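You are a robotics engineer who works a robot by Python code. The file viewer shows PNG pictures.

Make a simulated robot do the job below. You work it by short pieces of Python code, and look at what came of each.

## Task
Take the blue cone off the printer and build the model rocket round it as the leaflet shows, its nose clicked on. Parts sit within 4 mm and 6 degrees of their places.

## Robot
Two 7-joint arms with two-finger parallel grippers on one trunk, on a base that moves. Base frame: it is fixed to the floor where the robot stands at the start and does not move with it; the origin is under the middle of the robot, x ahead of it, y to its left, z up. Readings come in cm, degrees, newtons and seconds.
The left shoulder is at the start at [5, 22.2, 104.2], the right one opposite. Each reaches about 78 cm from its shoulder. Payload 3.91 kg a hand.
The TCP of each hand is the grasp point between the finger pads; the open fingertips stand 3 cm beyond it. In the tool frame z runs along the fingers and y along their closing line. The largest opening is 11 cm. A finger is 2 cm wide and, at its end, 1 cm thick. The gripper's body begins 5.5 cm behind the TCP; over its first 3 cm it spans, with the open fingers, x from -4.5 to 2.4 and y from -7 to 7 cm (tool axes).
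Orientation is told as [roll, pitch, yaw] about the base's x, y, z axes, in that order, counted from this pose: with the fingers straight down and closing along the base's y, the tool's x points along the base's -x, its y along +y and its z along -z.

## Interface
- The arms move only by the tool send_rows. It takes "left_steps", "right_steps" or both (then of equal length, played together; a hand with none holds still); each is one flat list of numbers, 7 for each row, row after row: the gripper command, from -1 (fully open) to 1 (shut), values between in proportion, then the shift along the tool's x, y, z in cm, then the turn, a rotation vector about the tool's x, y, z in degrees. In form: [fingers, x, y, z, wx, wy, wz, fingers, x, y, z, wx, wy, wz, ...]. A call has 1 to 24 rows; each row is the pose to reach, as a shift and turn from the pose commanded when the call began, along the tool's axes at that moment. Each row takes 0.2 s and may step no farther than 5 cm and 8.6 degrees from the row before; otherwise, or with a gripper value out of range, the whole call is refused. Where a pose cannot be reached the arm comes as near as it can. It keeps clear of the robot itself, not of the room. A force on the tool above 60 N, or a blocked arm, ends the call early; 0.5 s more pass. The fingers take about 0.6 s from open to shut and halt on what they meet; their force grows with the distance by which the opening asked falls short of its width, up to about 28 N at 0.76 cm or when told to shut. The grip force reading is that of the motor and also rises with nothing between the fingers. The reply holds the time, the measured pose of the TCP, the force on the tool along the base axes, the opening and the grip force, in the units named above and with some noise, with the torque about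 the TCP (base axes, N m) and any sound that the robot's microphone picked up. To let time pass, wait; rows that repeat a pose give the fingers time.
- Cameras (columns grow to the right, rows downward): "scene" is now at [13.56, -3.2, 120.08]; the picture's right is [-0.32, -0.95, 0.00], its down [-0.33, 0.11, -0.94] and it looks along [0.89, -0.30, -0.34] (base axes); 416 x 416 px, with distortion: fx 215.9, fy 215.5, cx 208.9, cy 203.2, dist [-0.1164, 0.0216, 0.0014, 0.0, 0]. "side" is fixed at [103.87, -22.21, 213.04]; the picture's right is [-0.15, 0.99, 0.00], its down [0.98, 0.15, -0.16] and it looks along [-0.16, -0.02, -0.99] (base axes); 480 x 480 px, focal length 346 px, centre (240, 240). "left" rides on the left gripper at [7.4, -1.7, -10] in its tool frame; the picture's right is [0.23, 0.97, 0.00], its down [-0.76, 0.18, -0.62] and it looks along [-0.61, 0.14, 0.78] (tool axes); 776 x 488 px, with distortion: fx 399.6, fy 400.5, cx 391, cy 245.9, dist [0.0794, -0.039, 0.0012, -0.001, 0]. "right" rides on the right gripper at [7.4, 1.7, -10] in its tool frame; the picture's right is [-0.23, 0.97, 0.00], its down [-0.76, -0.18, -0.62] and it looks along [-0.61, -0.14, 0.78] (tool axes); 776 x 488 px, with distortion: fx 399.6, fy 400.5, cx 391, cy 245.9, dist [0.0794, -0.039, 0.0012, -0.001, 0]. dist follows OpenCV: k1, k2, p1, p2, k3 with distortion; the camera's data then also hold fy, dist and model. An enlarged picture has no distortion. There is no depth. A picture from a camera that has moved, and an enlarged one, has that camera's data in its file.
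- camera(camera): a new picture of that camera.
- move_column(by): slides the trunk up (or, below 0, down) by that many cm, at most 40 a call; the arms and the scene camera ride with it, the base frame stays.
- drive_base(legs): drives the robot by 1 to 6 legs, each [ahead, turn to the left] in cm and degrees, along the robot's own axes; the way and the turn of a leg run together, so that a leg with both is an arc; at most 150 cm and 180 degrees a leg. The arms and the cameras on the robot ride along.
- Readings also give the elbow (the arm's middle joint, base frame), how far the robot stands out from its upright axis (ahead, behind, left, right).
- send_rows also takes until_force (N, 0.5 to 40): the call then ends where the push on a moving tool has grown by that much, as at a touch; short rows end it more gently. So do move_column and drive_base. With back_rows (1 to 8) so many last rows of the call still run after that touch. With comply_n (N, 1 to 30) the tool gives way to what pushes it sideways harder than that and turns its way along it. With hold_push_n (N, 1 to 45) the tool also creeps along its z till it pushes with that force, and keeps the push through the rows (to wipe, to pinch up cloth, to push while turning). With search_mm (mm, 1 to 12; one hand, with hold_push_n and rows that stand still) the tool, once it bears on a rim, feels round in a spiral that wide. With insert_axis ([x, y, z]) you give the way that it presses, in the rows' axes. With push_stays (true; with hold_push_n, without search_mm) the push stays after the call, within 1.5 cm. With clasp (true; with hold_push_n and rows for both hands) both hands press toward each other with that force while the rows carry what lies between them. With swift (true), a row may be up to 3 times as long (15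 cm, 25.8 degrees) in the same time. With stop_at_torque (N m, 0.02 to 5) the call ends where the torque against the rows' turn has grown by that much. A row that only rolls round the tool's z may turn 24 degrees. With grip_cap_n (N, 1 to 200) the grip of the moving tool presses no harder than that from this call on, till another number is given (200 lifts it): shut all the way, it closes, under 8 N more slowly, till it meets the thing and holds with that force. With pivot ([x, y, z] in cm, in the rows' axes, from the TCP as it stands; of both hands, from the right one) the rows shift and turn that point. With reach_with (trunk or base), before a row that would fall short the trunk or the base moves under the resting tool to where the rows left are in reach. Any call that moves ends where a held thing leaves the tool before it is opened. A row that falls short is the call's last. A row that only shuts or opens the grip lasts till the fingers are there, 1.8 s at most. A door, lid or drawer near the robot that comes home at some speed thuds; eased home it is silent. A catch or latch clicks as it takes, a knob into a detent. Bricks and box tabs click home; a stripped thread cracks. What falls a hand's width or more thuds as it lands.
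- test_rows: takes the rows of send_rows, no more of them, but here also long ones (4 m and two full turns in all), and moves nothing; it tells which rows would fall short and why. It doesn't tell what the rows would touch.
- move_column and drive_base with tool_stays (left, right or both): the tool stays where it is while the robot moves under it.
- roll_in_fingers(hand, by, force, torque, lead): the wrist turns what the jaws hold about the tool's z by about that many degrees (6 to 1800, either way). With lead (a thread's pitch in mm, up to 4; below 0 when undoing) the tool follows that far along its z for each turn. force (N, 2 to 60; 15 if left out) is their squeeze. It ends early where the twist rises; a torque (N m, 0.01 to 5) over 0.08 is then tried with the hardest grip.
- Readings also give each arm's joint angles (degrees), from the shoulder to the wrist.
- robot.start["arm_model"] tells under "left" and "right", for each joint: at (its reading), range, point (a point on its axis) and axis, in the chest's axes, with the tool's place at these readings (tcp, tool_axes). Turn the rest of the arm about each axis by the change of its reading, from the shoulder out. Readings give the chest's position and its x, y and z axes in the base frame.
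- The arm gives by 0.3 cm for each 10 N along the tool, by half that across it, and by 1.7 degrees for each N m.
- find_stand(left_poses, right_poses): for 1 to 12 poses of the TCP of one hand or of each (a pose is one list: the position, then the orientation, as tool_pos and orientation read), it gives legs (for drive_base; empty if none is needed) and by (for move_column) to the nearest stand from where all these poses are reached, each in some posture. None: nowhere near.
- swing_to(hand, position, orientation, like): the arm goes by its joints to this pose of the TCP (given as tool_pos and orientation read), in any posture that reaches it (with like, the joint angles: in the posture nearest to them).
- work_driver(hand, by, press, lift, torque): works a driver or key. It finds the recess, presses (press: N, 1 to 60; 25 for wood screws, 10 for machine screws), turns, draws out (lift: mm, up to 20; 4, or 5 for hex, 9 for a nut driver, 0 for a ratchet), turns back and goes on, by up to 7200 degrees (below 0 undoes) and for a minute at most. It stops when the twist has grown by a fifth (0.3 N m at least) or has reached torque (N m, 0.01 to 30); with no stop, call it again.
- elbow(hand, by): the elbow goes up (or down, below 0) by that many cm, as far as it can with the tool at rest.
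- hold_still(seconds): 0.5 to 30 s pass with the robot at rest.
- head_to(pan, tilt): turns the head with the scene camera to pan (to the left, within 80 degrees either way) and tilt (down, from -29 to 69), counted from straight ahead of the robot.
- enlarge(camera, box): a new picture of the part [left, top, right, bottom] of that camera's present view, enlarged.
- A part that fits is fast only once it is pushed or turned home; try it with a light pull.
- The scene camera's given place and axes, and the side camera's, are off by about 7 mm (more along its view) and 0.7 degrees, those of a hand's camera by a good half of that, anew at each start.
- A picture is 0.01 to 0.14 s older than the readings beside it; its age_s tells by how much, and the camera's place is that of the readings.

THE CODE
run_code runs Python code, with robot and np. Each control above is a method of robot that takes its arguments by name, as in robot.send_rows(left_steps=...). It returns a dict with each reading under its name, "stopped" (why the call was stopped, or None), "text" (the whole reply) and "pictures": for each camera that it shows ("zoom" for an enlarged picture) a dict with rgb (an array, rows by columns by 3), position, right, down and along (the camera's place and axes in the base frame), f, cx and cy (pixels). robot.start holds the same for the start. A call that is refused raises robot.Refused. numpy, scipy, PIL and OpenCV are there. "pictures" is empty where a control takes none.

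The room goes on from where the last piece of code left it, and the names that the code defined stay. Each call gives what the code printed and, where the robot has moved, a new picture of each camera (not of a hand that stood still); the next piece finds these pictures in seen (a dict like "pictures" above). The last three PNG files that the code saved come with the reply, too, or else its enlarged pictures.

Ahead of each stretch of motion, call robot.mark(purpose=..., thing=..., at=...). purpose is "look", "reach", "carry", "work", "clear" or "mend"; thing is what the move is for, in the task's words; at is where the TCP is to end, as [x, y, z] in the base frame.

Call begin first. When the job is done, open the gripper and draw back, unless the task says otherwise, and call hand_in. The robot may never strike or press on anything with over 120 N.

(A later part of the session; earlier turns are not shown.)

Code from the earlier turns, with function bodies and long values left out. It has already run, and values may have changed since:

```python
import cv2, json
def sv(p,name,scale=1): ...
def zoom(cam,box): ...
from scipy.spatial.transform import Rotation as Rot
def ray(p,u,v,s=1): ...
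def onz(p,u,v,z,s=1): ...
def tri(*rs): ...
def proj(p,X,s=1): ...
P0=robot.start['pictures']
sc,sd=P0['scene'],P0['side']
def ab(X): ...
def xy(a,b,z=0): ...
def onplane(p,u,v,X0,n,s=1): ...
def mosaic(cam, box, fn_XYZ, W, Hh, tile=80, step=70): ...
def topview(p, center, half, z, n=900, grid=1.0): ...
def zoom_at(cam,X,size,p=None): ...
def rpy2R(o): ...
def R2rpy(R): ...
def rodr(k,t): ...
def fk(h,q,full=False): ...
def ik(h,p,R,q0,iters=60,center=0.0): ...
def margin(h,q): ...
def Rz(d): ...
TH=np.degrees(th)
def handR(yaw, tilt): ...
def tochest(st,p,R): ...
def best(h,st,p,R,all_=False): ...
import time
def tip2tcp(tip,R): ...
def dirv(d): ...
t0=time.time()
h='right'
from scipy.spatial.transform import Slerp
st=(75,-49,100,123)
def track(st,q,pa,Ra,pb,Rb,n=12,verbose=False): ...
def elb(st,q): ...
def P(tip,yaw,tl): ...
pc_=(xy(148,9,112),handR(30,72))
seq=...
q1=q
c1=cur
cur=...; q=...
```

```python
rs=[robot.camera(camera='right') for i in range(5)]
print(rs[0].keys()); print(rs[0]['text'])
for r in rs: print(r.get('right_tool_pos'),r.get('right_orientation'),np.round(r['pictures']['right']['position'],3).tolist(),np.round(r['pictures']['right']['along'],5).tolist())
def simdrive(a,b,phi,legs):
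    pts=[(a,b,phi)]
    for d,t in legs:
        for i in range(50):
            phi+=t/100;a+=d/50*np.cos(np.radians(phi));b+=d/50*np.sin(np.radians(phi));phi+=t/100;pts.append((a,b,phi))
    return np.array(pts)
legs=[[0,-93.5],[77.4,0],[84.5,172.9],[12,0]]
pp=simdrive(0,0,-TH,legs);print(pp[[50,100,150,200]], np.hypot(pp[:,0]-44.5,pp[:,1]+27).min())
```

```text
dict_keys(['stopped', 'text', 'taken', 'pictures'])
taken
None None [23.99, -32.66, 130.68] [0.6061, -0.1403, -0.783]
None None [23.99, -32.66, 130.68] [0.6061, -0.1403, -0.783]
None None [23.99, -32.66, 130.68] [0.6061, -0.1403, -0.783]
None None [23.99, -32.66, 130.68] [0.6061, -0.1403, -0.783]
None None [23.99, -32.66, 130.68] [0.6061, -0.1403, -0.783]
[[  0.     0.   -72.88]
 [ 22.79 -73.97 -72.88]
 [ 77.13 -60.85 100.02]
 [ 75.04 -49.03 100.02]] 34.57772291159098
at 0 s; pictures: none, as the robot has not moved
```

```python
def brief(r,h='right'):
    print('stopped:',r['stopped'],'| t',r['t'])
    print(' tcp ab',ab(r[h+'_tool_pos']),'ori',r[h+'_orientation'],'F',r[h+'_wrist_force'],'T',r[h+'_torque'],'open',r[h+'_opening'],'grip',r[h+'_grip_force'])
    print(' q',r[h+'_joint angles'],'chest',ab(r['chest position']),'hd',round(r['robot x, y, heading'][2]-TH,1))
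    known=('t:','left_','right_','trunk travel','robot x','stands out','chest','head pan')
    ex=[l for l in r['text'].split('\n') if not l.startswith(known)]
    if ex: print(' >>',ex)
Rg=handR(35,62)
robot.mark(purpose='reach',thing='blue cone',at=xy(148,9,112).round(1).tolist())
r=robot.move_column(by=18);brief(r)
r=robot.drive_base(legs=legs[:3]);brief(r);print(r['text'])
```

```text
stopped: None | t 2.8
 tcp ab [ 41.59 -21.   138.74] ori [0.1, 0.1, 0.0] F [0.0, 0.0, -0.2] T [-0.01, -0.03, -0.02] open 11.0 grip 0.1
 q [-1.7, 135.4, 33.6, 84.9, -41.6, 115.1, -158.6] chest [  0.06   0.07 122.13] hd 20.6
stopped: None | t 18.2
 tcp ab [108.15 -26.03 138.67] ori [-0.1, 0.0, 76.1] F [-0.1, 0.4, -0.2] T [-0.02, -0.03, 0.02] open 11.0 grip 0.0
 q [-1.8, 135.4, 33.7, 84.7, -41.6, 115.3, -158.7] chest [ 77.75 -61.4  122.16] hd 96.8
 >> ['cut short: leg 3']
t: 18.2
left_tool_pos: [60.62, -58.6, 138.94]
left_orientation: [-0.1, 0.0, 76.1]
left_wrist_force: [-0.3, 0.6, -0.4]
left_torque: [0.0, 0.01, 0.01]
left_opening: 11.0
left_grip_force: 0.0
left_joint angles: [137.0, 4.0, -74.4, 73.4, -45.5, 115.4, -93.1]
left_elbow: [35.69, -55.02, 144.44]
right_tool_pos: [92.05, -62.46, 138.67]
right_orientation: [-0.1, 0.0, 76.1]
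right_wrist_force: [-0.1, 0.4, -0.2]
right_torque: [-0.02, -0.03, 0.02]
right_opening: 11.0
right_grip_force: 0.0
right_joint angles: [-1.8, 135.4, 33.7, 84.7, -41.6, 115.3, -158.7]
right_elbow: [94.07, -87.86, 144.24]
trunk travel left (down, up): [-46.4, 1.9]
robot x, y, heading: [51.24, -84.5, 76.2]
stands out: [36.0, 29.3, 29.3, 49.5]
chest position: [51.14, -84.85, 122.16]
chest axes: [[0.2421, 0.9702, -0.0002], [-0.9702, 0.2421, 0.0], [0.0, 0.0002, 1.0]]
head pan, tilt: [-18.5, 20.1]
cut short: leg 3
at 18 s; pictures: scene, right, left, side
```

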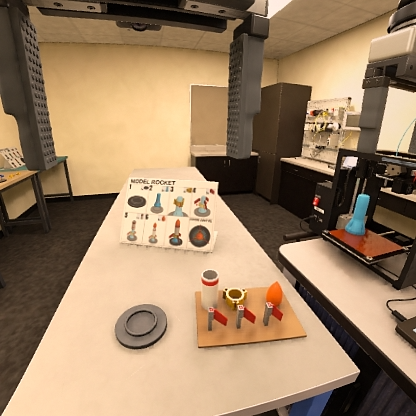

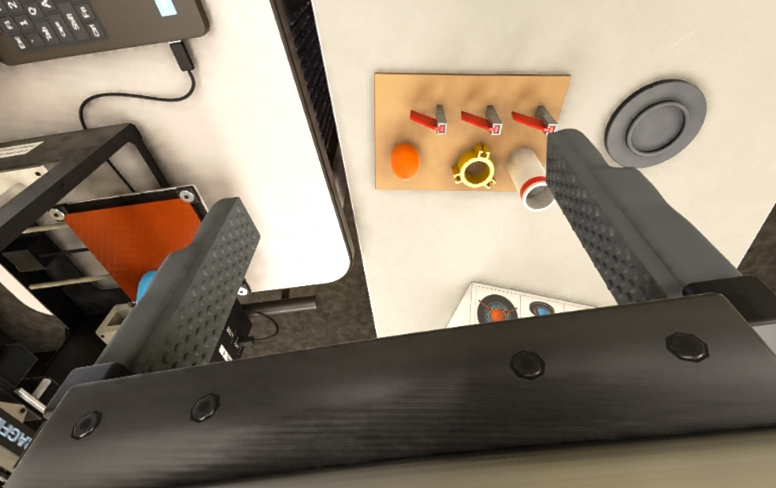

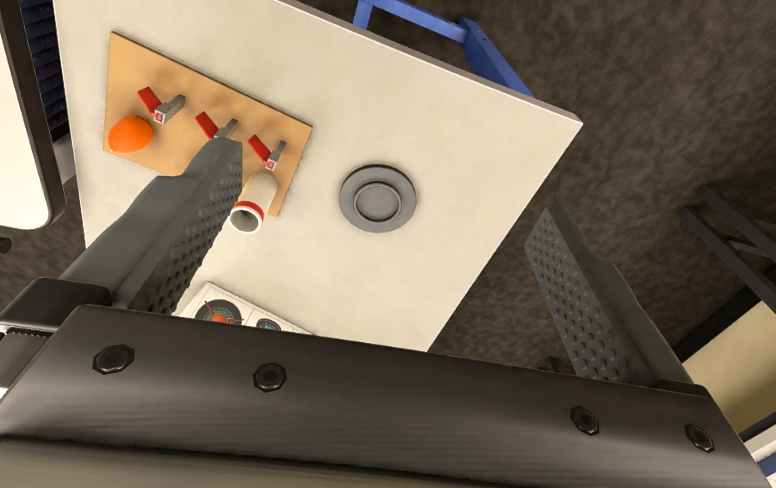

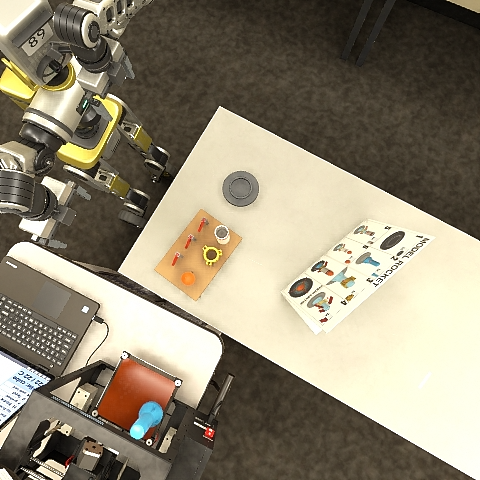

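```python
G=zoom('side',[30,70,200,240]);sv(G,'a.png',2)
S1=seen
J=zoom('scene',[300,130,416,280]);sv(J,'b.png',2)
K=zoom('scene',[190,255,310,350]);sv(K,'c.png',2)
for uv in [(115,150),(92,168)]:
    for z in (80,90,100): print(uv,z,ab(onz(sd,*uv,z)))
for uv in [(152,155),(125,192)]:
    for z in (40,50): print(uv,z,ab(onz(sd,*uv,z)))
```

```text
(115, 150) 80 [ 78.46 -57.25  80.  ]
(115, 150) 90 [ 80.46 -51.76  90.  ]
(115, 150) 100 [ 82.45 -46.27 100.  ]
(92, 168) 80 [ 89.46 -61.21  80.  ]
(92, 168) 90 [ 90.63 -55.42  90.  ]
(92, 168) 100 [ 91.8  -49.63 100.  ]
(152, 155) 40 [ 63.31 -60.67  40.  ]
(152, 155) 50 [ 65.72 -56.25  50.  ]
(125, 192) 40 [ 87.39 -62.29  40.  ]
(125, 192) 50 [ 88.41 -57.78  50.  ]
at 18 s; pictures: a.png, b.png, c.png
```

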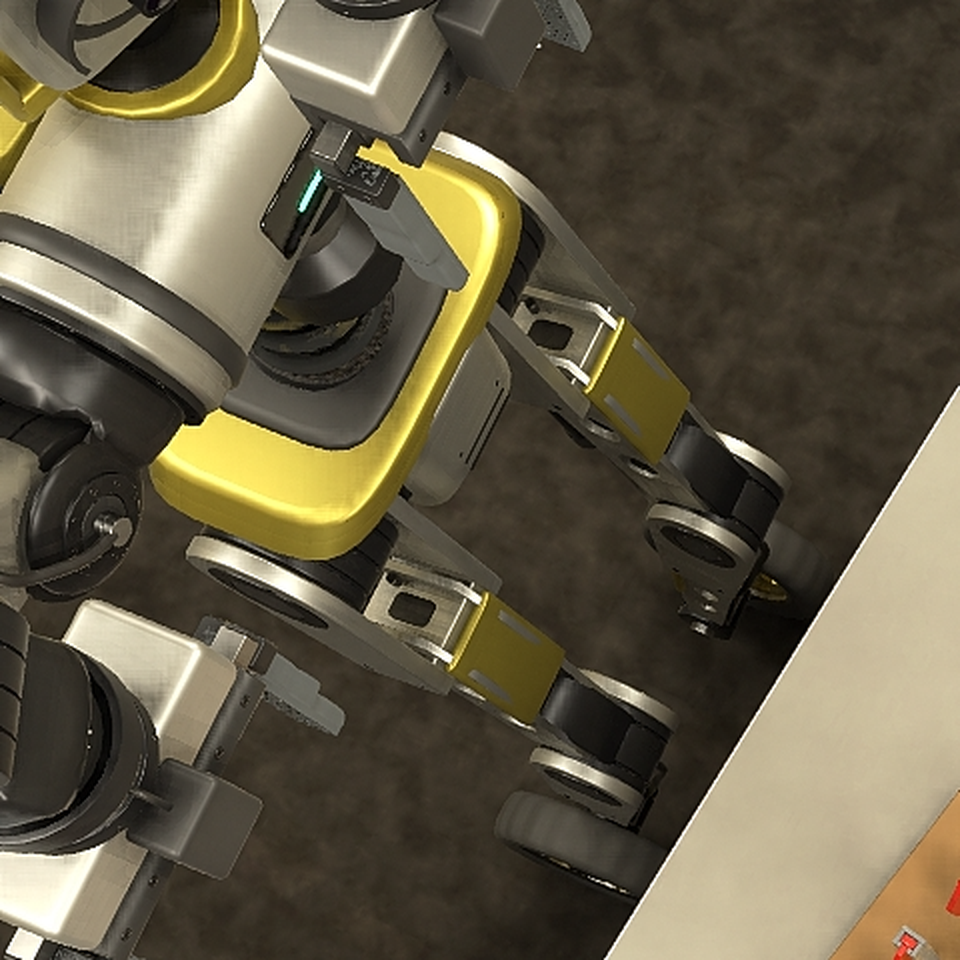

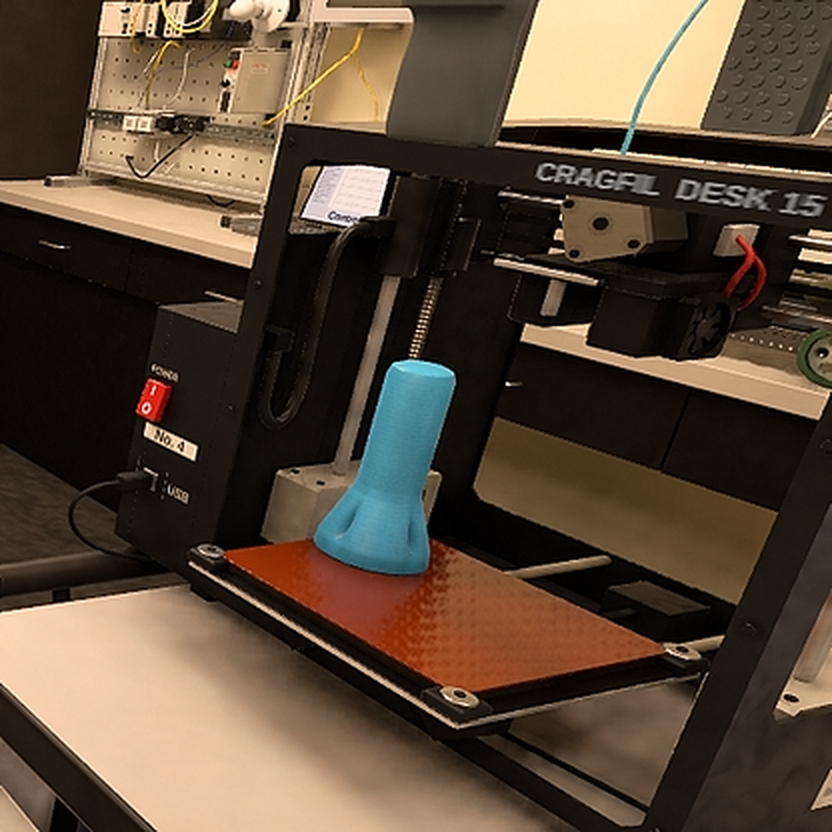

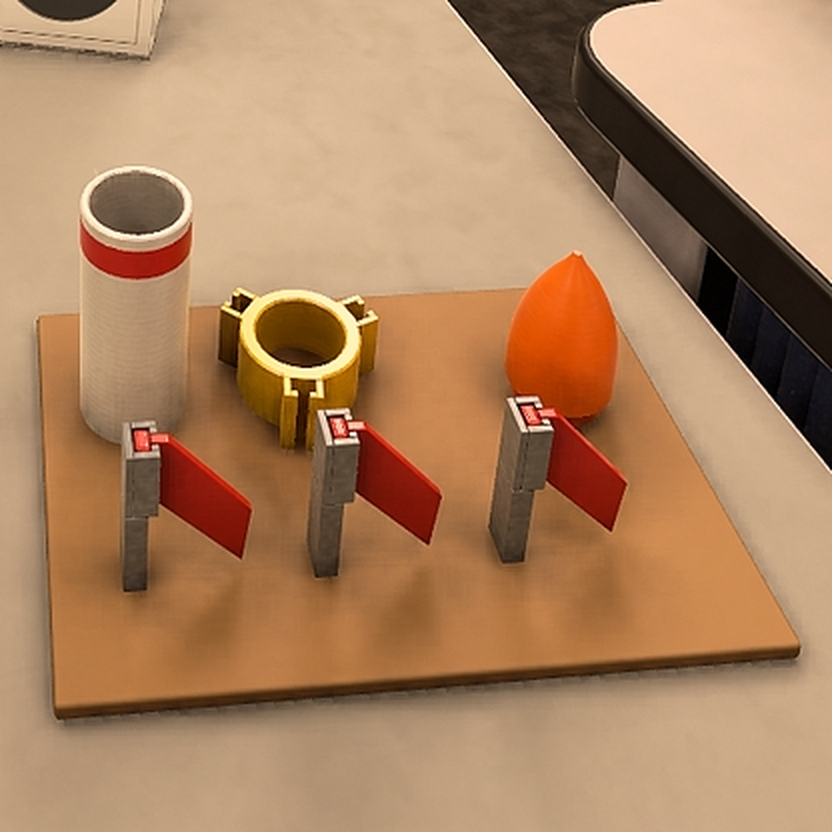

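```python
LIB=[]
def keep(cam,X,size,tag,show=None,scale=1):
    z=zoom_at(cam,X,size); z=dict(z); z['cam']=cam; z['tag']=tag; LIB.append(z)
    if show: sv(z,show,scale)
    return z
for cam,sz in (('right',130),('left',130),('scene',70)):
    for n,X in dict(stand=xy(70,-4,89),tube=xy(89,-3,96),ring=xy(97,-3,93),nose=xy(106,-6,93)).items():
        keep(cam,X,sz+(30 if n=='stand' and cam!='scene' else 0),'p1_'+n)
keep('scene',xy(148,9,110),60,'p1_cone')
print([ (z['cam'],z['rgb'].shape,z['f']) for z in LIB[::4]])
r=robot.drive_base(legs=[[12.6,3.5]]);brief(r)
```

```text
[('right', (487, 776, 3), 1982.2), ('left', (487, 776, 3), 1945.5), ('scene', (416, 416, 3), 1091.4), ('scene', (416, 416, 3), 1245.2)]
stopped: stopped in leg 1: the robot was blocked (the scanner: something stands in the base's way); the commanded pose is now the measured one | t 22.0
 tcp ab [106.45 -19.   138.71] ori [0.0, 0.0, 77.7] F [-0.9, 0.4, 0.3] T [-0.01, -0.02, 0.01] open 11.0 grip 0.0
 q [-1.8, 135.4, 33.7, 84.7, -41.6, 115.3, -158.7] chest [ 76.95 -55.06 122.21] hd 98.4
 >> ['stops so far: 1', "stopped in leg 1: the robot was blocked (the scanner: something stands in the base's way); the commanded pose is now the measured one"]
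at 22 s; pictures: scene, right, left, side, 068_zoom.png, 070_zoom.png, 072_zoom.png
```

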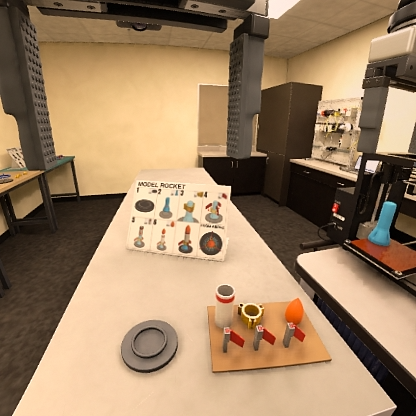

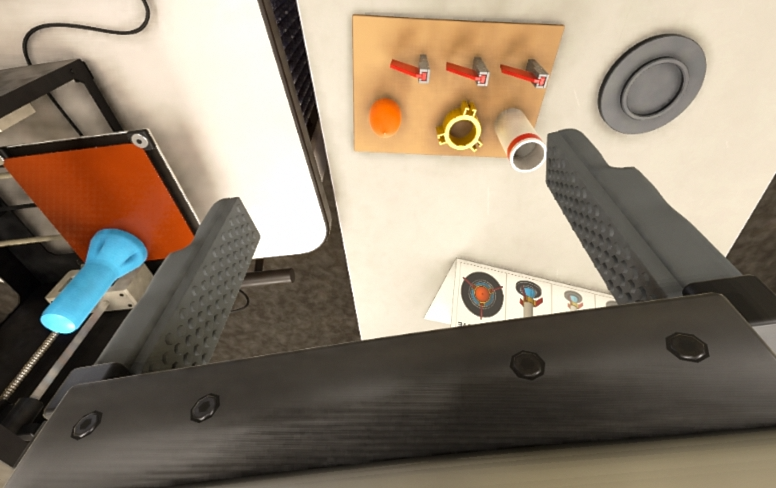

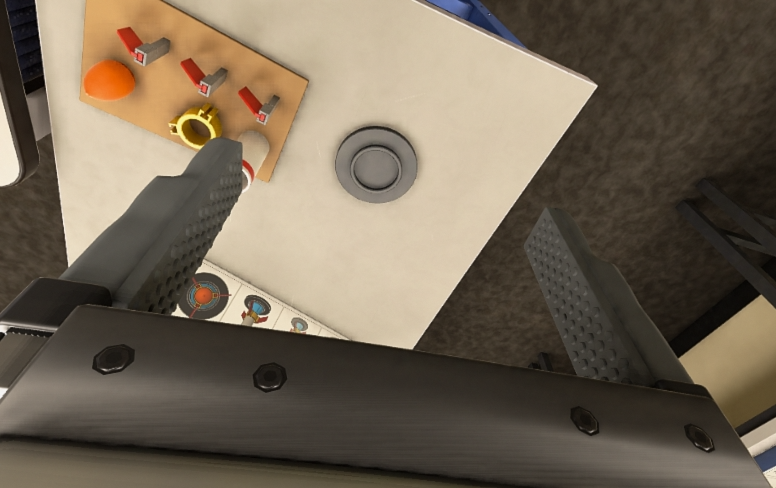

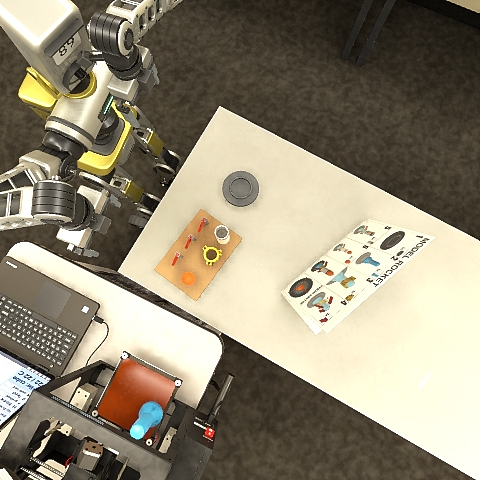

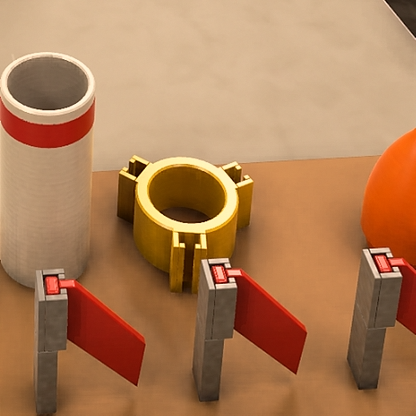

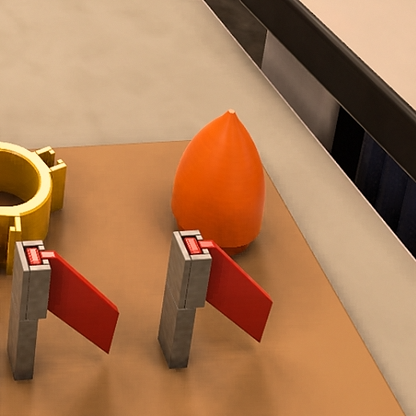

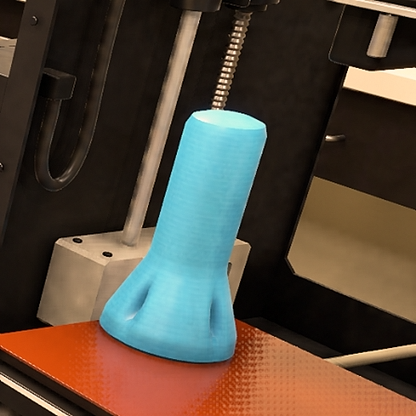

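```python
c0=ab(r['chest position']);hd0=r['robot x, y, heading'][2]-TH
S2=seen
for phi in (110,116,122,128):
    st=(c0[0],c0[1],phi,c0[2]);o=[]
    for yaw,tl in [(35,62),(40,65),(45,68)]:
        R=handR(yaw,tl);pc,Rc=tochest(st,xy(148,9,112)-1.0*R[:,2],R);q,e=ik('right',pc,Rc,[85,78,-90,50,-140,40,66],50,0.3);o.append((round(margin('right',q)),round(e,1),round(q[3])))
    q=np.array([66.,60,-86,99,-83,53,8]);cur=P(xy(97.2,-.2,89.8),164,25);oo=[]
    for p in [cur,P(xy(105.5,-10.4,92),173,15),P(xy(90.6,-8.4,92),173,15)]:
        q,mm,me=track(st,q,*cur,*p,n=4);cur=p;oo.append(round(margin('right',q)))
    q1=q;c1=cur;ooo={}
    for rng in (range(160,19,-20),range(200,301,20)):
        q=q1;cur=c1
        for yaw in rng:
            p=P(xy(70,-4,96)-5.5*dirv(yaw),yaw,15);q,mm,me=track(st,q,*cur,*p,n=3);cur=p;ooo[yaw]=round(margin('right',q)) if me<0.3 else -1
    Rr=Rz(phi-hd0);cc=np.array(r['chest position']);pl=dict(S2['left'])
    pl['position']=cc+Rr@(pl['position']-cc)
    for k in('right','down','along'): pl[k]=Rr@pl[k]
    print(phi,o,oo,dict(sorted(ooo.items())),proj(pl,[xy(70,-4,89),xy(70,-4,97),xy(70,-4,108)]).round().tolist())
```

```text
110 [(26, np.float64(0.0), 43), (25, np.float64(0.0), 47), (25, np.float64(0.0), 50)] [51, 32, 29] {20: 21, 40: 26, 60: 28, 80: 29, 100: 31, 120: 32, 140: 33, 160: 35, 200: 32, 220: 30, 240: 27, 260: 23, 280: 19, 300: 7} [[311.0, 147.0], [303.0, 171.0], [287.0, 214.0]]
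116 [(30, np.float64(0.0), 46), (32, np.float64(0.0), 49), (30, np.float64(0.0), 52)] [47, 30, 25] {20: 16, 40: 25, 60: 26, 80: 27, 100: 28, 120: 26, 140: 27, 160: 32, 200: 30, 220: 29, 240: 27, 260: 24, 280: 21, 300: 18} [[278.0, 131.0], [266.0, 154.0], [243.0, 195.0]]
122 [(43, np.float64(0.0), 46), (41, np.float64(0.0), 50), (34, np.float64(0.0), 51)] [43, 28, 21] {20: 11, 40: 23, 60: 23, 80: 23, 100: 23, 120: 20, 140: 22, 160: 27, 200: 29, 220: 28, 240: 26, 260: 23, 280: 21, 300: 20} [[244.0, 111.0], [227.0, 132.0], [196.0, 172.0]]
128 [(37, np.float64(0.0), 45), (36, np.float64(0.0), 48), (34, np.float64(0.0), 49)] [41, 21, 18] {20: 8, 40: 20, 60: 20, 80: 20, 100: 18, 120: 15, 140: 17, 160: 22, 200: 29, 220: 26, 240: 24, 260: 22, 280: 21, 300: 20} [[209.0, 86.0], [187.0, 105.0], [146.0, 142.0]]
at 22 s; pictures: none, as the robot has not moved
```

```python
for cam,sz in (('right',130),('scene',70)):
    for n,X in dict(stand=xy(70,-4,89),tube=xy(89,-3,96),ring=xy(97,-3,93),nose=xy(106,-6,93)).items():
        keep(cam,X,sz+(30 if n=='stand' and cam!='scene' else 0),'p2_'+n)
keep('right',xy(148,9,110),180,'p2_cone')
for n,X in dict(stand=xy(70,-4,89),tube=xy(89,-3,96),ring=xy(97,-3,93),nose=xy(106,-6,93),cone=xy(148,9,110)).items(): keep('side',X,80,'p2_'+n)
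r=robot.drive_base(legs=[[0,14.6]]);brief(r)
r=robot.head_to(pan=-45,tilt=36);brief(r)
sv(keep('scene',xy(148,9,113),100,'p3_cone'),'a.png',2)
```

```text
stopped: None | t 23.4
 tcp ab [ 96.36 -12.81 138.82] ori [0.0, 0.0, 92.3] F [-0.5, 0.1, 0.2] T [-0.02, 0.03, -0.01] open 11.0 grip 0.1
 q [-1.8, 135.4, 33.7, 84.7, -41.6, 115.3, -158.7] chest [ 76.98 -55.06 122.21] hd 112.8
 >> ['stops so far: 1']
stopped: None | t 24.5
 tcp ab [ 96.29 -12.76 138.79] ori [0.0, 0.0, 92.3] F [-0.3, -0.6, 0.5] T [-0.03, 0.03, 0.02] open 11.0 grip 0.2
 q [-1.8, 135.4, 33.7, 84.7, -41.6, 115.3, -158.7] chest [ 76.94 -55.06 122.21] hd 112.8
 >> ['stops so far: 1', 'cut short: leg 1']
at 24 s; pictures: scene, right, left, side, a.png
```

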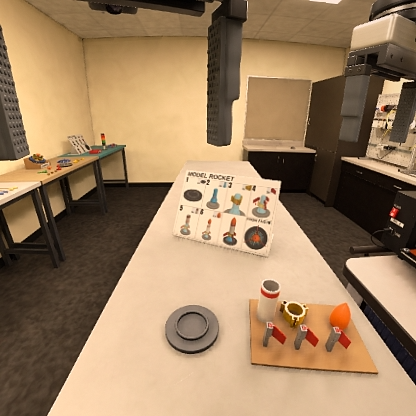

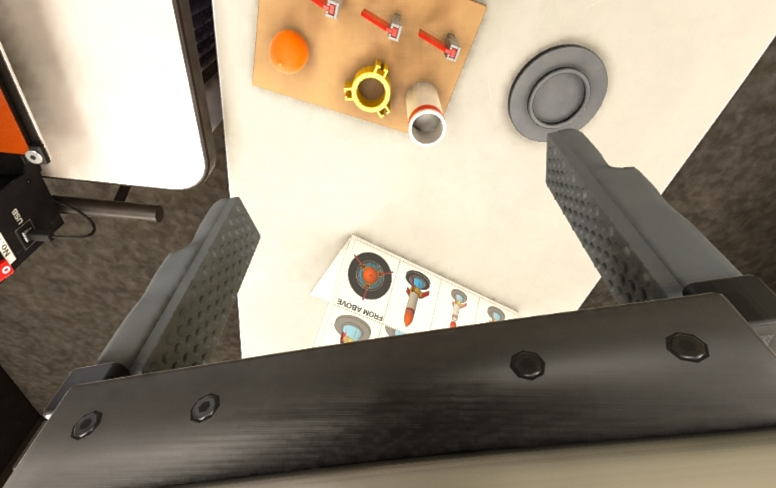

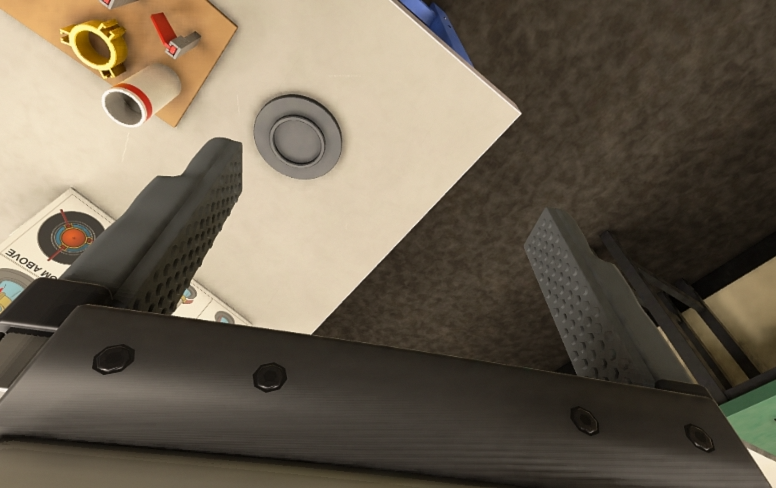

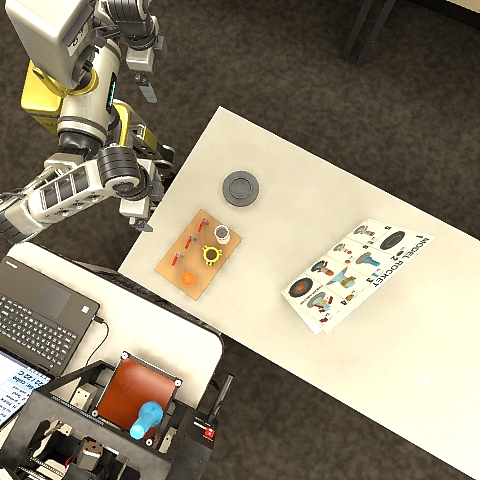

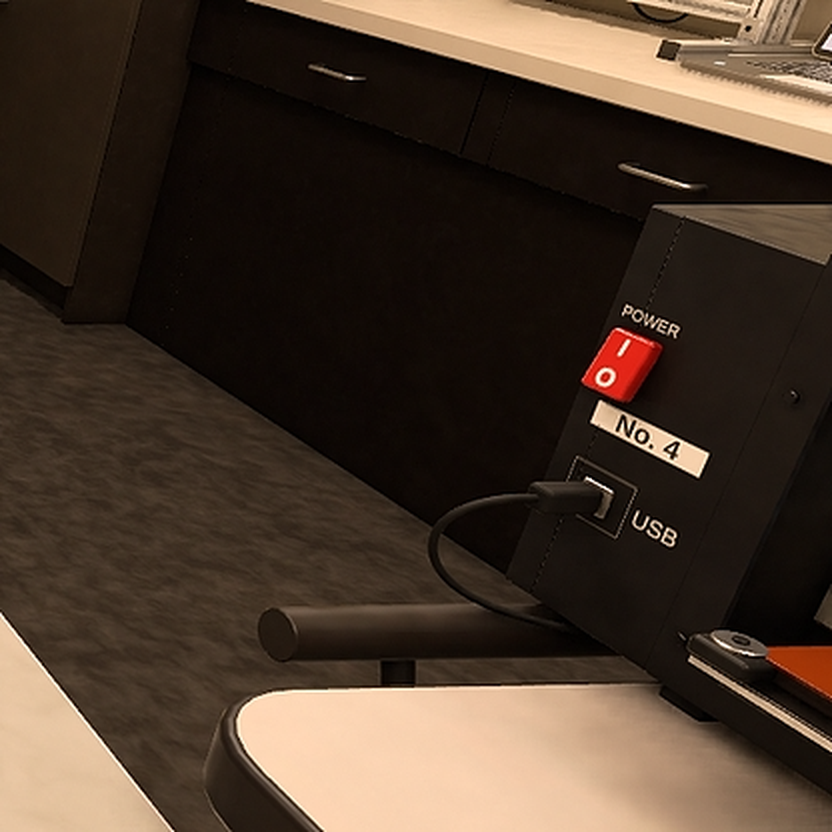

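```python
print(r['text'])
c0=ab(r['chest position']);hd0=r['robot x, y, heading'][2]-TH;st=(c0[0],c0[1],hd0,c0[2])
for cam,sz in (('right',130),('scene',70),('left',130)):
    for n,X in dict(stand=xy(70,-4,89),tube=xy(89,-3,96),ring=xy(97,-3,93),nose=xy(106,-6,93)).items():
        if cam=='left' and n!='stand':continue
        keep(cam,X,sz+(30 if n=='stand' and cam!='scene' else 0),'p3_'+n)
def toworld(st,p): return Rz(TH+st[2])@p+xy(st[0],st[1],st[3])
Rg=handR(38,64); Pg=xy(148,9,112)
Ppre=Pg-18*Rg[:,2]*np.array([1,1,0.3])
print(ab(Ppre))
qs=np.array(r['right_joint angles'])
for s in ([85,78,-90,50,-140,40,66],[-20,110,0,90,-120,40,66]):
    qg,e=ik('right',*tochest(st,Pg-Rg[:,2],Rg),s,50,0.3);qp,e2=ik('right',*tochest(st,Ppre,Rg),qg,50,0.3);print(qg,e,qp,e2)
    for f in np.linspace(0,1,7):
        p,R,pts,_=fk('right',qs+(qp-qs)*f,True);print('  ',ab(toworld(st,p)),ab(toworld(st,pts[3])),ab(toworld(st,pts[5])))
sv(zoom('scene',[336,0,416,150]),'a.png',2)
```

```text
t: 24.5
left_tool_pos: [54.41, -50.73, 138.9]
left_orientation: [-0.1, 0.0, 92.3]
left_wrist_force: [-0.3, -0.3, -0.1]
left_torque: [-0.01, -0.01, 0.0]
left_opening: 11.0
left_grip_force: 0.0
left_joint angles: [137.0, 3.9, -74.4, 73.4, -45.5, 115.4, -93.1]
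left_elbow: [29.41, -54.76, 144.65]
right_tool_pos: [85.62, -45.86, 138.79]
right_orientation: [0.0, 0.0, 92.3]
right_wrist_force: [-0.3, -0.6, 0.5]
right_torque: [-0.03, 0.03, 0.02]
right_opening: 11.0
right_grip_force: 0.2
right_joint angles: [-1.8, 135.4, 33.7, 84.7, -41.6, 115.3, -158.7]
right_elbow: [94.34, -69.85, 143.99]
trunk travel left (down, up): [-46.4, 1.9]
robot x, y, heading: [52.48, -78.58, 92.2]
stands out: [36.0, 29.3, 29.3, 49.5]
chest position: [52.62, -78.63, 122.21]
chest axes: [[-0.0398, 0.9992, 0.0], [-0.9992, -0.0398, 0.0], [0.0, 0.0, 1.0]]
head pan, tilt: [-21.7, 22.0]
stops so far: 1
cut short: leg 1
[135.25  -0.96 114.37]
[  68.64   89.97  -72.4    47.24 -137.38   38.53   58.27] 4.698398173517806e-14 [  44.39  118.29  -64.8   101.47 -144.19   55.04   96.42] 3.577124726966001e-14
   [ 96.36 -12.72 138.78] [113.1  -31.86 144.11] [ 96.37 -12.7  157.78]
   [104.79  -7.16 135.63] [115.4  -33.67 142.86] [102.07 -10.67 154.11]
   [114.41  -3.81 132.46] [117.55 -35.28 141.18] [107.89  -9.36 149.42]
   [123.39  -2.39 129.02] [119.49 -36.64 139.14] [113.21  -8.83 143.71]
   [130.33  -1.95 125.04] [121.16 -37.7  136.82] [117.51  -9.06 137.13]
   [134.41  -1.58 120.24] [122.53 -38.43 134.32] [120.42  -9.97 129.99]
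   [135.25  -0.96 114.37] [123.59 -38.83 131.75] [121.79 -11.48 122.69]
[ -23.54  106.43  -19.53   47.24 -114.69   24.64   77.33] 2.8105230203198277e-13 [  37.95  119.86  -62.14  101.47 -143.46   52.91  100.02] 2.276724829230293e-14
   [ 96.36 -12.72 138.78] [113.1  -31.86 144.11] [ 96.37 -12.7  157.78]
   [104.4   -6.9  135.37] [115.16 -33.37 142.96] [101.61 -10.32 153.85]
   [113.76  -3.28 132.1 ] [117.12 -34.74 141.48] [107.09  -8.74 149.03]
   [122.63  -1.66 128.75] [118.91 -35.95 139.71] [112.26  -8.09 143.31]
   [129.64  -1.18 124.96] [120.5  -36.96 137.71] [116.65  -8.36 136.83]
   [133.96  -1.04 120.3 ] [121.86 -37.76 135.53] [119.89  -9.52 129.84]
   [135.25  -0.96 114.37] [122.97 -38.32 133.26] [121.79 -11.48 122.69]
at 24 s; pictures: a.png
```

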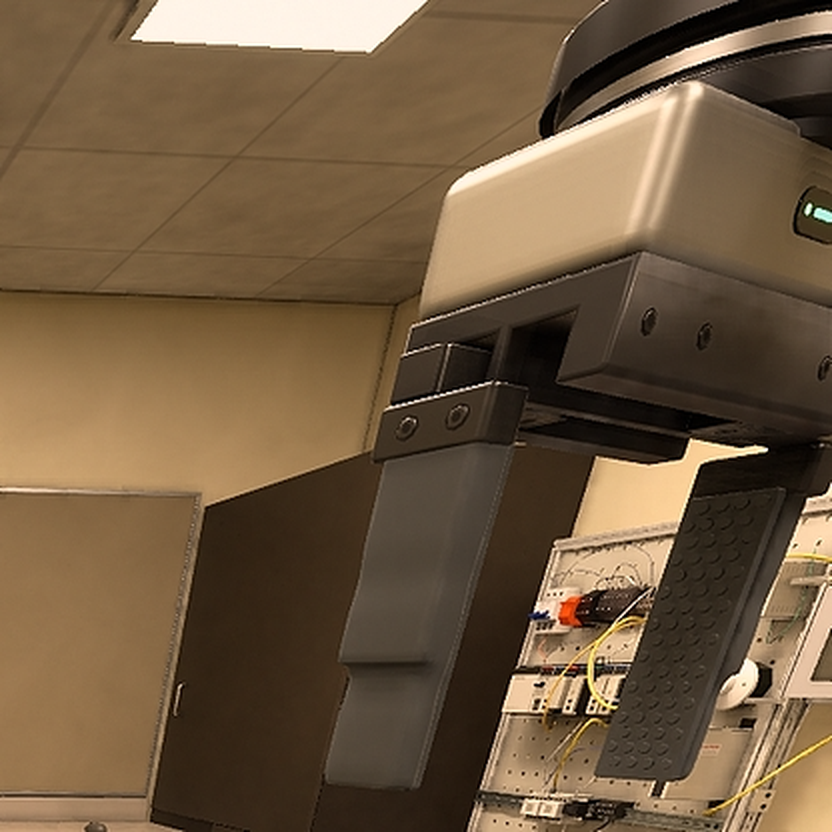

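```python
def g_open(w): return float(np.clip(1-2*w/11.,-1,1))
def meas(r): return np.array(r['right_tool_pos'],float),rpy2R(r['right_orientation'])
STATE={}
def upd(r,p=None,R=None):
    STATE['r']=r;mp,mR=meas(r)
    if p is None or r['stopped']: STATE['p'],STATE['R']=mp,mR
    else: STATE['p'],STATE['R']=np.array(p),np.array(R)
    print(' cmd-meas',STATE['p']-mp,np.degrees(Rot.from_matrix(STATE['R']@mR.T).as_rotvec()))
def plan(wps,v=3.0,w=7.0,rnd=2.0,acc=3,hold=0,minrows=2):
    # wps: list of (p,R,opening). rounded corners, eased ends
    W=[(STATE['p'],STATE['R'],STATE['g'])]+[(np.array(p),R,g) for p,R,g in wps]
    Ps=[W[0][0]];Qs=[Rot.from_matrix(W[0][1]).as_quat()];Gs=[W[0][2]]
    for A_,B_ in zip(W[:-1],W[1:]):
        ang=np.degrees(Rot.from_matrix(B_[1]@A_[1].T).magnitude());n=max(2,int(max(np.linalg.norm(B_[0]-A_[0])/0.05,ang/0.12)))
        s=np.linspace(0,1,n+1)[1:];Ps+=list(A_[0]+np.outer(s,B_[0]-A_[0]));Gs+=list(A_[2]+s*(B_[2]-A_[2]))
        for qq in Slerp([0,1],Rot.from_matrix([A_[1],B_[1]]))(s).as_quat(): Qs.append(qq if qq@Qs[-1]>0 else -qq)
    Ps=np.array(Ps);Qs=np.array(Qs);Gs=np.array(Gs);k=int(rnd/0.05)
    if k and len(W)>2:
        def sm(Z):
            c=np.vstack([np.zeros(Z.shape[1]),np.cumsum(Z,0)]);i=np.arange(len(Z));h=np.minimum(k,np.minimum(i,len(Z)-1-i))
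            return (c[i+h+1]-c[i-h])/(2*h+1)[:,None]
        Ps=sm(Ps);Qs=sm(Qs)
    Rs=Rot.from_quat(Qs)
    d=np.maximum(np.linalg.norm(np.diff(Ps,axis=0),axis=1)/v,np.degrees((Rs[1:]*Rs[:-1].inv()).magnitude())/w)+1e-9
    S=np.r_[0,np.cumsum(d)];n=minrows
    while True:
        i=np.arange(n);vel=np.minimum(1,np.minimum(i+1,n-i)/acc)
        if vel.sum()>=S[-1]:break
        n+=1
    ss=np.cumsum(vel)/vel.sum()*S[-1];out=[]
    for s in ss:
        out.append((np.array([np.interp(s,S,Ps[:,j]) for j in range(3)]),Rot.from_quat([np.interp(s,S,Qs[:,j]) for j in range(4)]).as_matrix(),float(np.interp(s,S,Gs))))
    return out+[out[-1]]*hold
def torows(poses,p0,R0_):
    rows=[]
    for p,R,g in poses: rows+=[g_open(g)]+list(R0_.T@(p-p0))+list(np.degrees(Rot.from_matrix(R0_.T@R).as_rotvec()))
    return [float(x) for x in rows]
def run(poses,test=True,**kw):
    nch=int(np.ceil(len(poses)/24));sz=int(np.ceil(len(poses)/nch))
    for c in range(nch):
        ch=poses[c*sz:(c+1)*sz];rows=torows(ch,STATE['p'],STATE['R'])
        r=robot.send_rows(right_steps=rows,**kw);STATE['g']=ch[-1][2];brief(r);upd(r,ch[-1][0],ch[-1][1])
        if r['stopped']:break
    return r
def test(poses):
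    idx=np.unique(np.linspace(0,len(poses)-1,min(24,len(poses))).round().astype(int))
    t=robot.test_rows(right_steps=torows([poses[i] for i in idx],STATE['p'],STATE['R']));print(len(poses),'rows:',t['text'])
Ppre=Pg-21*Rg[:,2]*np.array([1,1,0.35])
qp,e2=ik('right',*tochest(st,Ppre,Rg),[44,118,-65,101,-144,55,96],50,0.3);print(qp,e2)
r=robot.swing_to(hand='right',position=Ppre.tolist(),orientation=R2rpy(Rg).tolist(),like=qp.tolist());brief(r);upd(r,Ppre,Rg);STATE['g']=11
```

```text
[  44.72  121.73  -64.15  108.3  -143.77   58.33   98.45] 2.6414376423110096e-14
stopped: None | t 29.9
 tcp ab [133.15  -2.56 115.28] ori [-0.1, 64.2, -162.6] F [-0.4, 0.0, 0.7] T [0.02, 0.0, 0.0] open 11.0 grip 0.0
 q [45.8, 121.6, -64.7, 108.2, -144.1, 58.5, 97.9] chest [ 76.96 -55.06 122.18] hd 112.8
 >> ['stops so far: 1']
 cmd-meas [-0.04 -0.05 -0.06] [-0.1   0.18 -0.11]
at 30 s; pictures: scene, right, side
```

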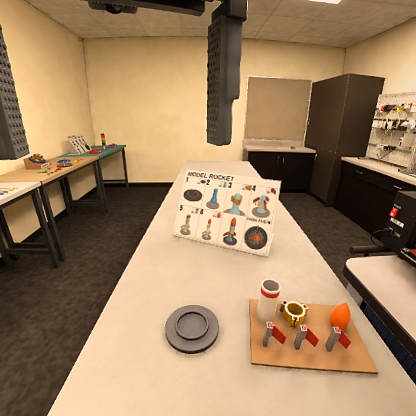

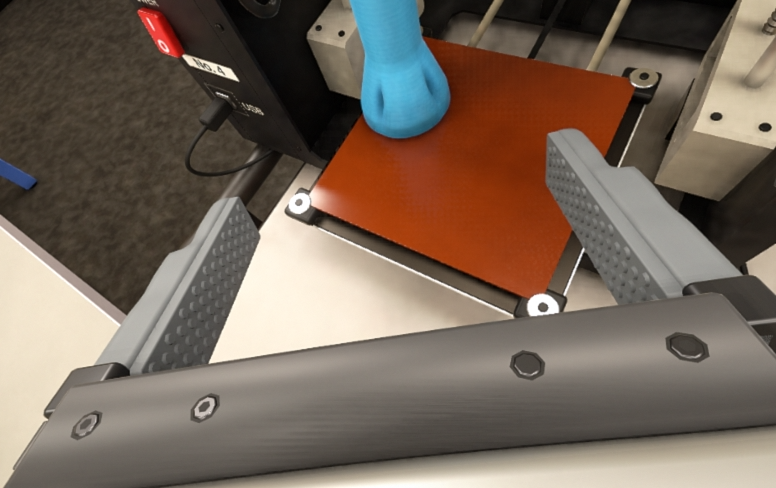

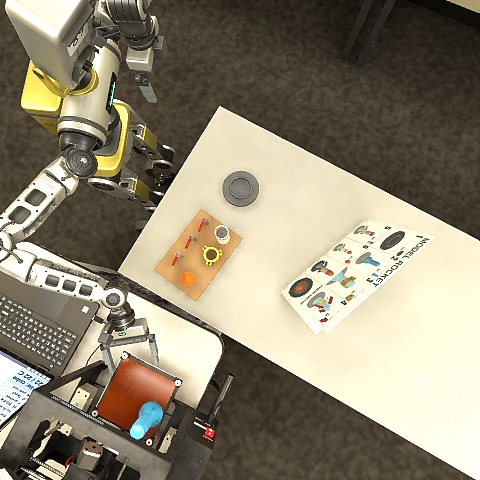

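```python
def sheet(ims,name,cols=3):
    h=max(i.shape[0] for i in ims);w=max(i.shape[1] for i in ims);rows=int(np.ceil(len(ims)/cols))
    S=np.zeros((rows*h,cols*w,3),np.uint8)
    for k,i in enumerate(ims): S[(k//cols)*h:(k//cols)*h+i.shape[0],(k%cols)*w:(k%cols)*w+i.shape[1]]=i
    sv(S,name)
mp,mR=meas(r)
zl=zoom('right',[170,175,330,275]);zr_=zoom('right',[490,110,650,210])
ims=[]
for z,sg in((zl,-1),(zr_,1)):
    im=z['rgb'].copy()
    pts=np.array([[1,sg*5.5,-3],[1,sg*5.5,3],[-1,sg*5.5,3],[-1,sg*5.5,-3]])@mR.T+mp
    uv=proj(z,pts);print(uv)
    for u,v in uv: cv2.drawMarker(im,(int(u),int(v)),(0,255,0),cv2.MARKER_CROSS,8)
    ims.append(im)
sheet(ims,'a.png',1)
pr=seen['right'];print(mR.T@(pr['position']-mp),mR.T@pr['right'],mR.T@pr['down'],mR.T@pr['along'])
sv(keep('right',xy(148,9,106),240,'p4_cone'),'b.png')
```

```text
[[  0.36 649.39]
 [333.96  67.53]
 [443.09 272.37]
 [189.   876.49]]
[[666.5  584.35]
 [268.54  66.02]
 [267.49 319.31]
 [616.65 893.82]]
[  7.21   1.71 -10.08] [-0.23  0.97  0.  ] [-0.76 -0.18 -0.62] [-0.61 -0.14  0.78]
at 30 s; pictures: a.png, b.png
```

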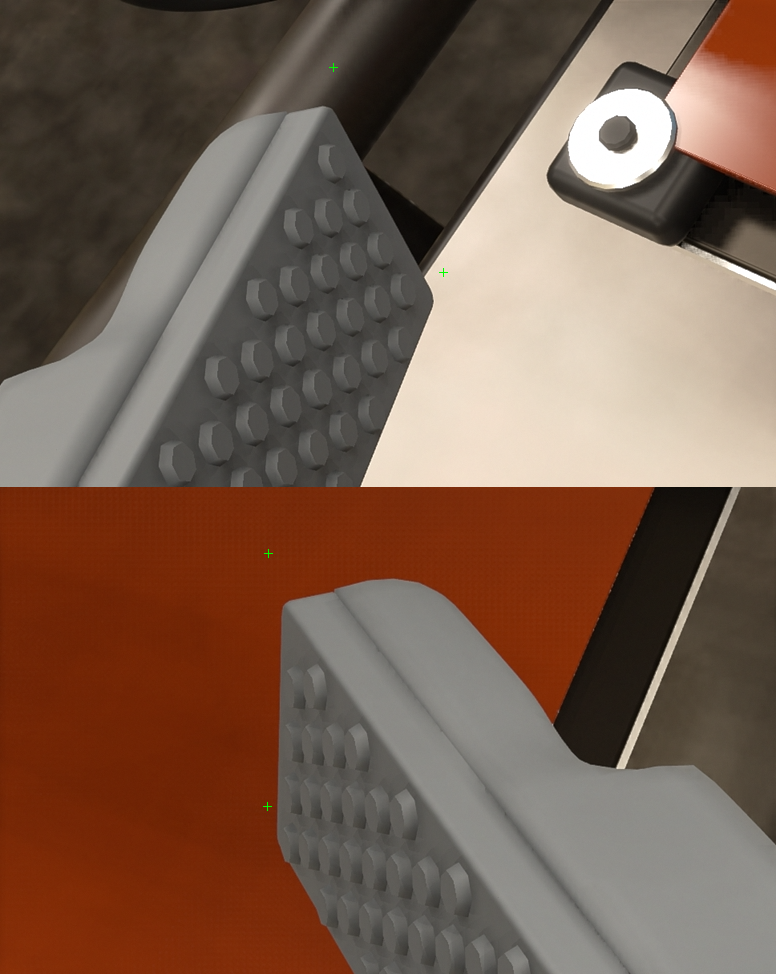

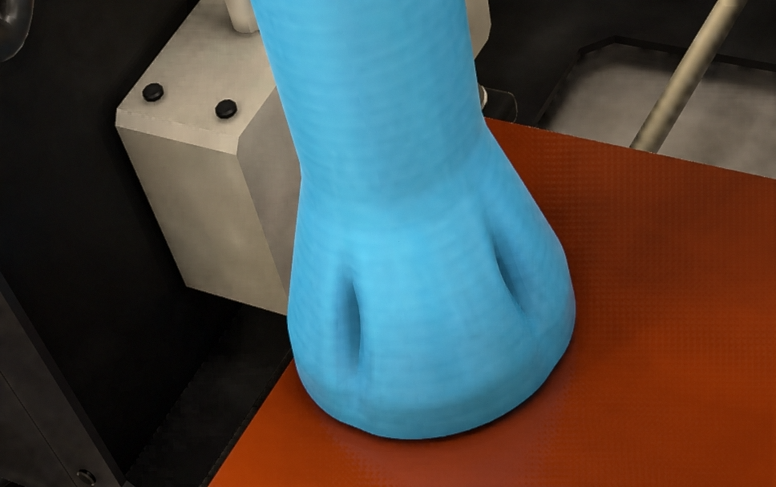

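```python
def camR(p): return np.stack([p['right'],p['down'],p['along']],1)
def L_(cam,tag): return [z for z in LIB if z['cam']==cam and z['tag']==tag][-1]
for p,pos,o in [(P0['right'],robot.start['right_tool_pos'],robot.start['right_orientation']),(S1['right'],[92.05,-62.46,138.67],[-.1,0,76.1]),(S2['right'],xy(106.45,-19,138.71),[0,0,77.7]),(L_('right','p3_ring'),[85.62,-45.86,138.79],[0,0,92.3]),(seen['right'],r['right_tool_pos'],r['right_orientation']),(zl,Ppre,R2rpy(Rg))]:
    R=rpy2R(o);print(R.T@(p['position']-pos),np.degrees(Rot.from_matrix(R.T@camR(p)).as_rotvec()))
print(zl['position'],seen['right']['position'],r['right_tool_pos'],r['pictures'].keys())
PT=dict(f1=[88.05,-8.0,95.5],f3=[102.9,-9.7,95.5],nose=[108.5,-3.3,96.7],tube=[89.5,0.2,99.8],stand=[70.15,-3.4,89.6])
views=[('side','p2'),('scene','p1'),('scene','p3'),('right','p1'),('right','p2'),('right','p3')]
ims=[]
for cam,t in views:
    for n,tg,half in (('f1','tube',2),('f3','nose',2),('tube','tube',3.2),('stand','stand',6)):
        im=topview(L_(cam,t+'_'+tg),PT[n],half,PT[n][2],n=200,grid=0);cv2.drawMarker(im,(100,100),(0,255,0),cv2.MARKER_CROSS,8);ims.append(im)
sheet(ims,'a.png',4)
```

```text
[ 7.56  1.68 -9.94] [-27.35 -34.63  98.68]
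[ 7.6   1.74 -9.93] [-27.5  -34.39  98.86]
[ 7.32  1.91 -9.98] [-27.37 -34.53  98.69]
[ 7.42  1.76 -9.88] [-27.51 -34.59  98.71]
[  7.21   1.71 -10.08] [-27.37 -34.44  98.66]
[  7.25   1.69 -10.09] [-27.11 -34.39  98.64]
[118.56 -52.72 126.16] [118.56 -52.72 126.16] [123.71, -49.3, 115.28] dict_keys([])
at 30 s; pictures: a.png
```

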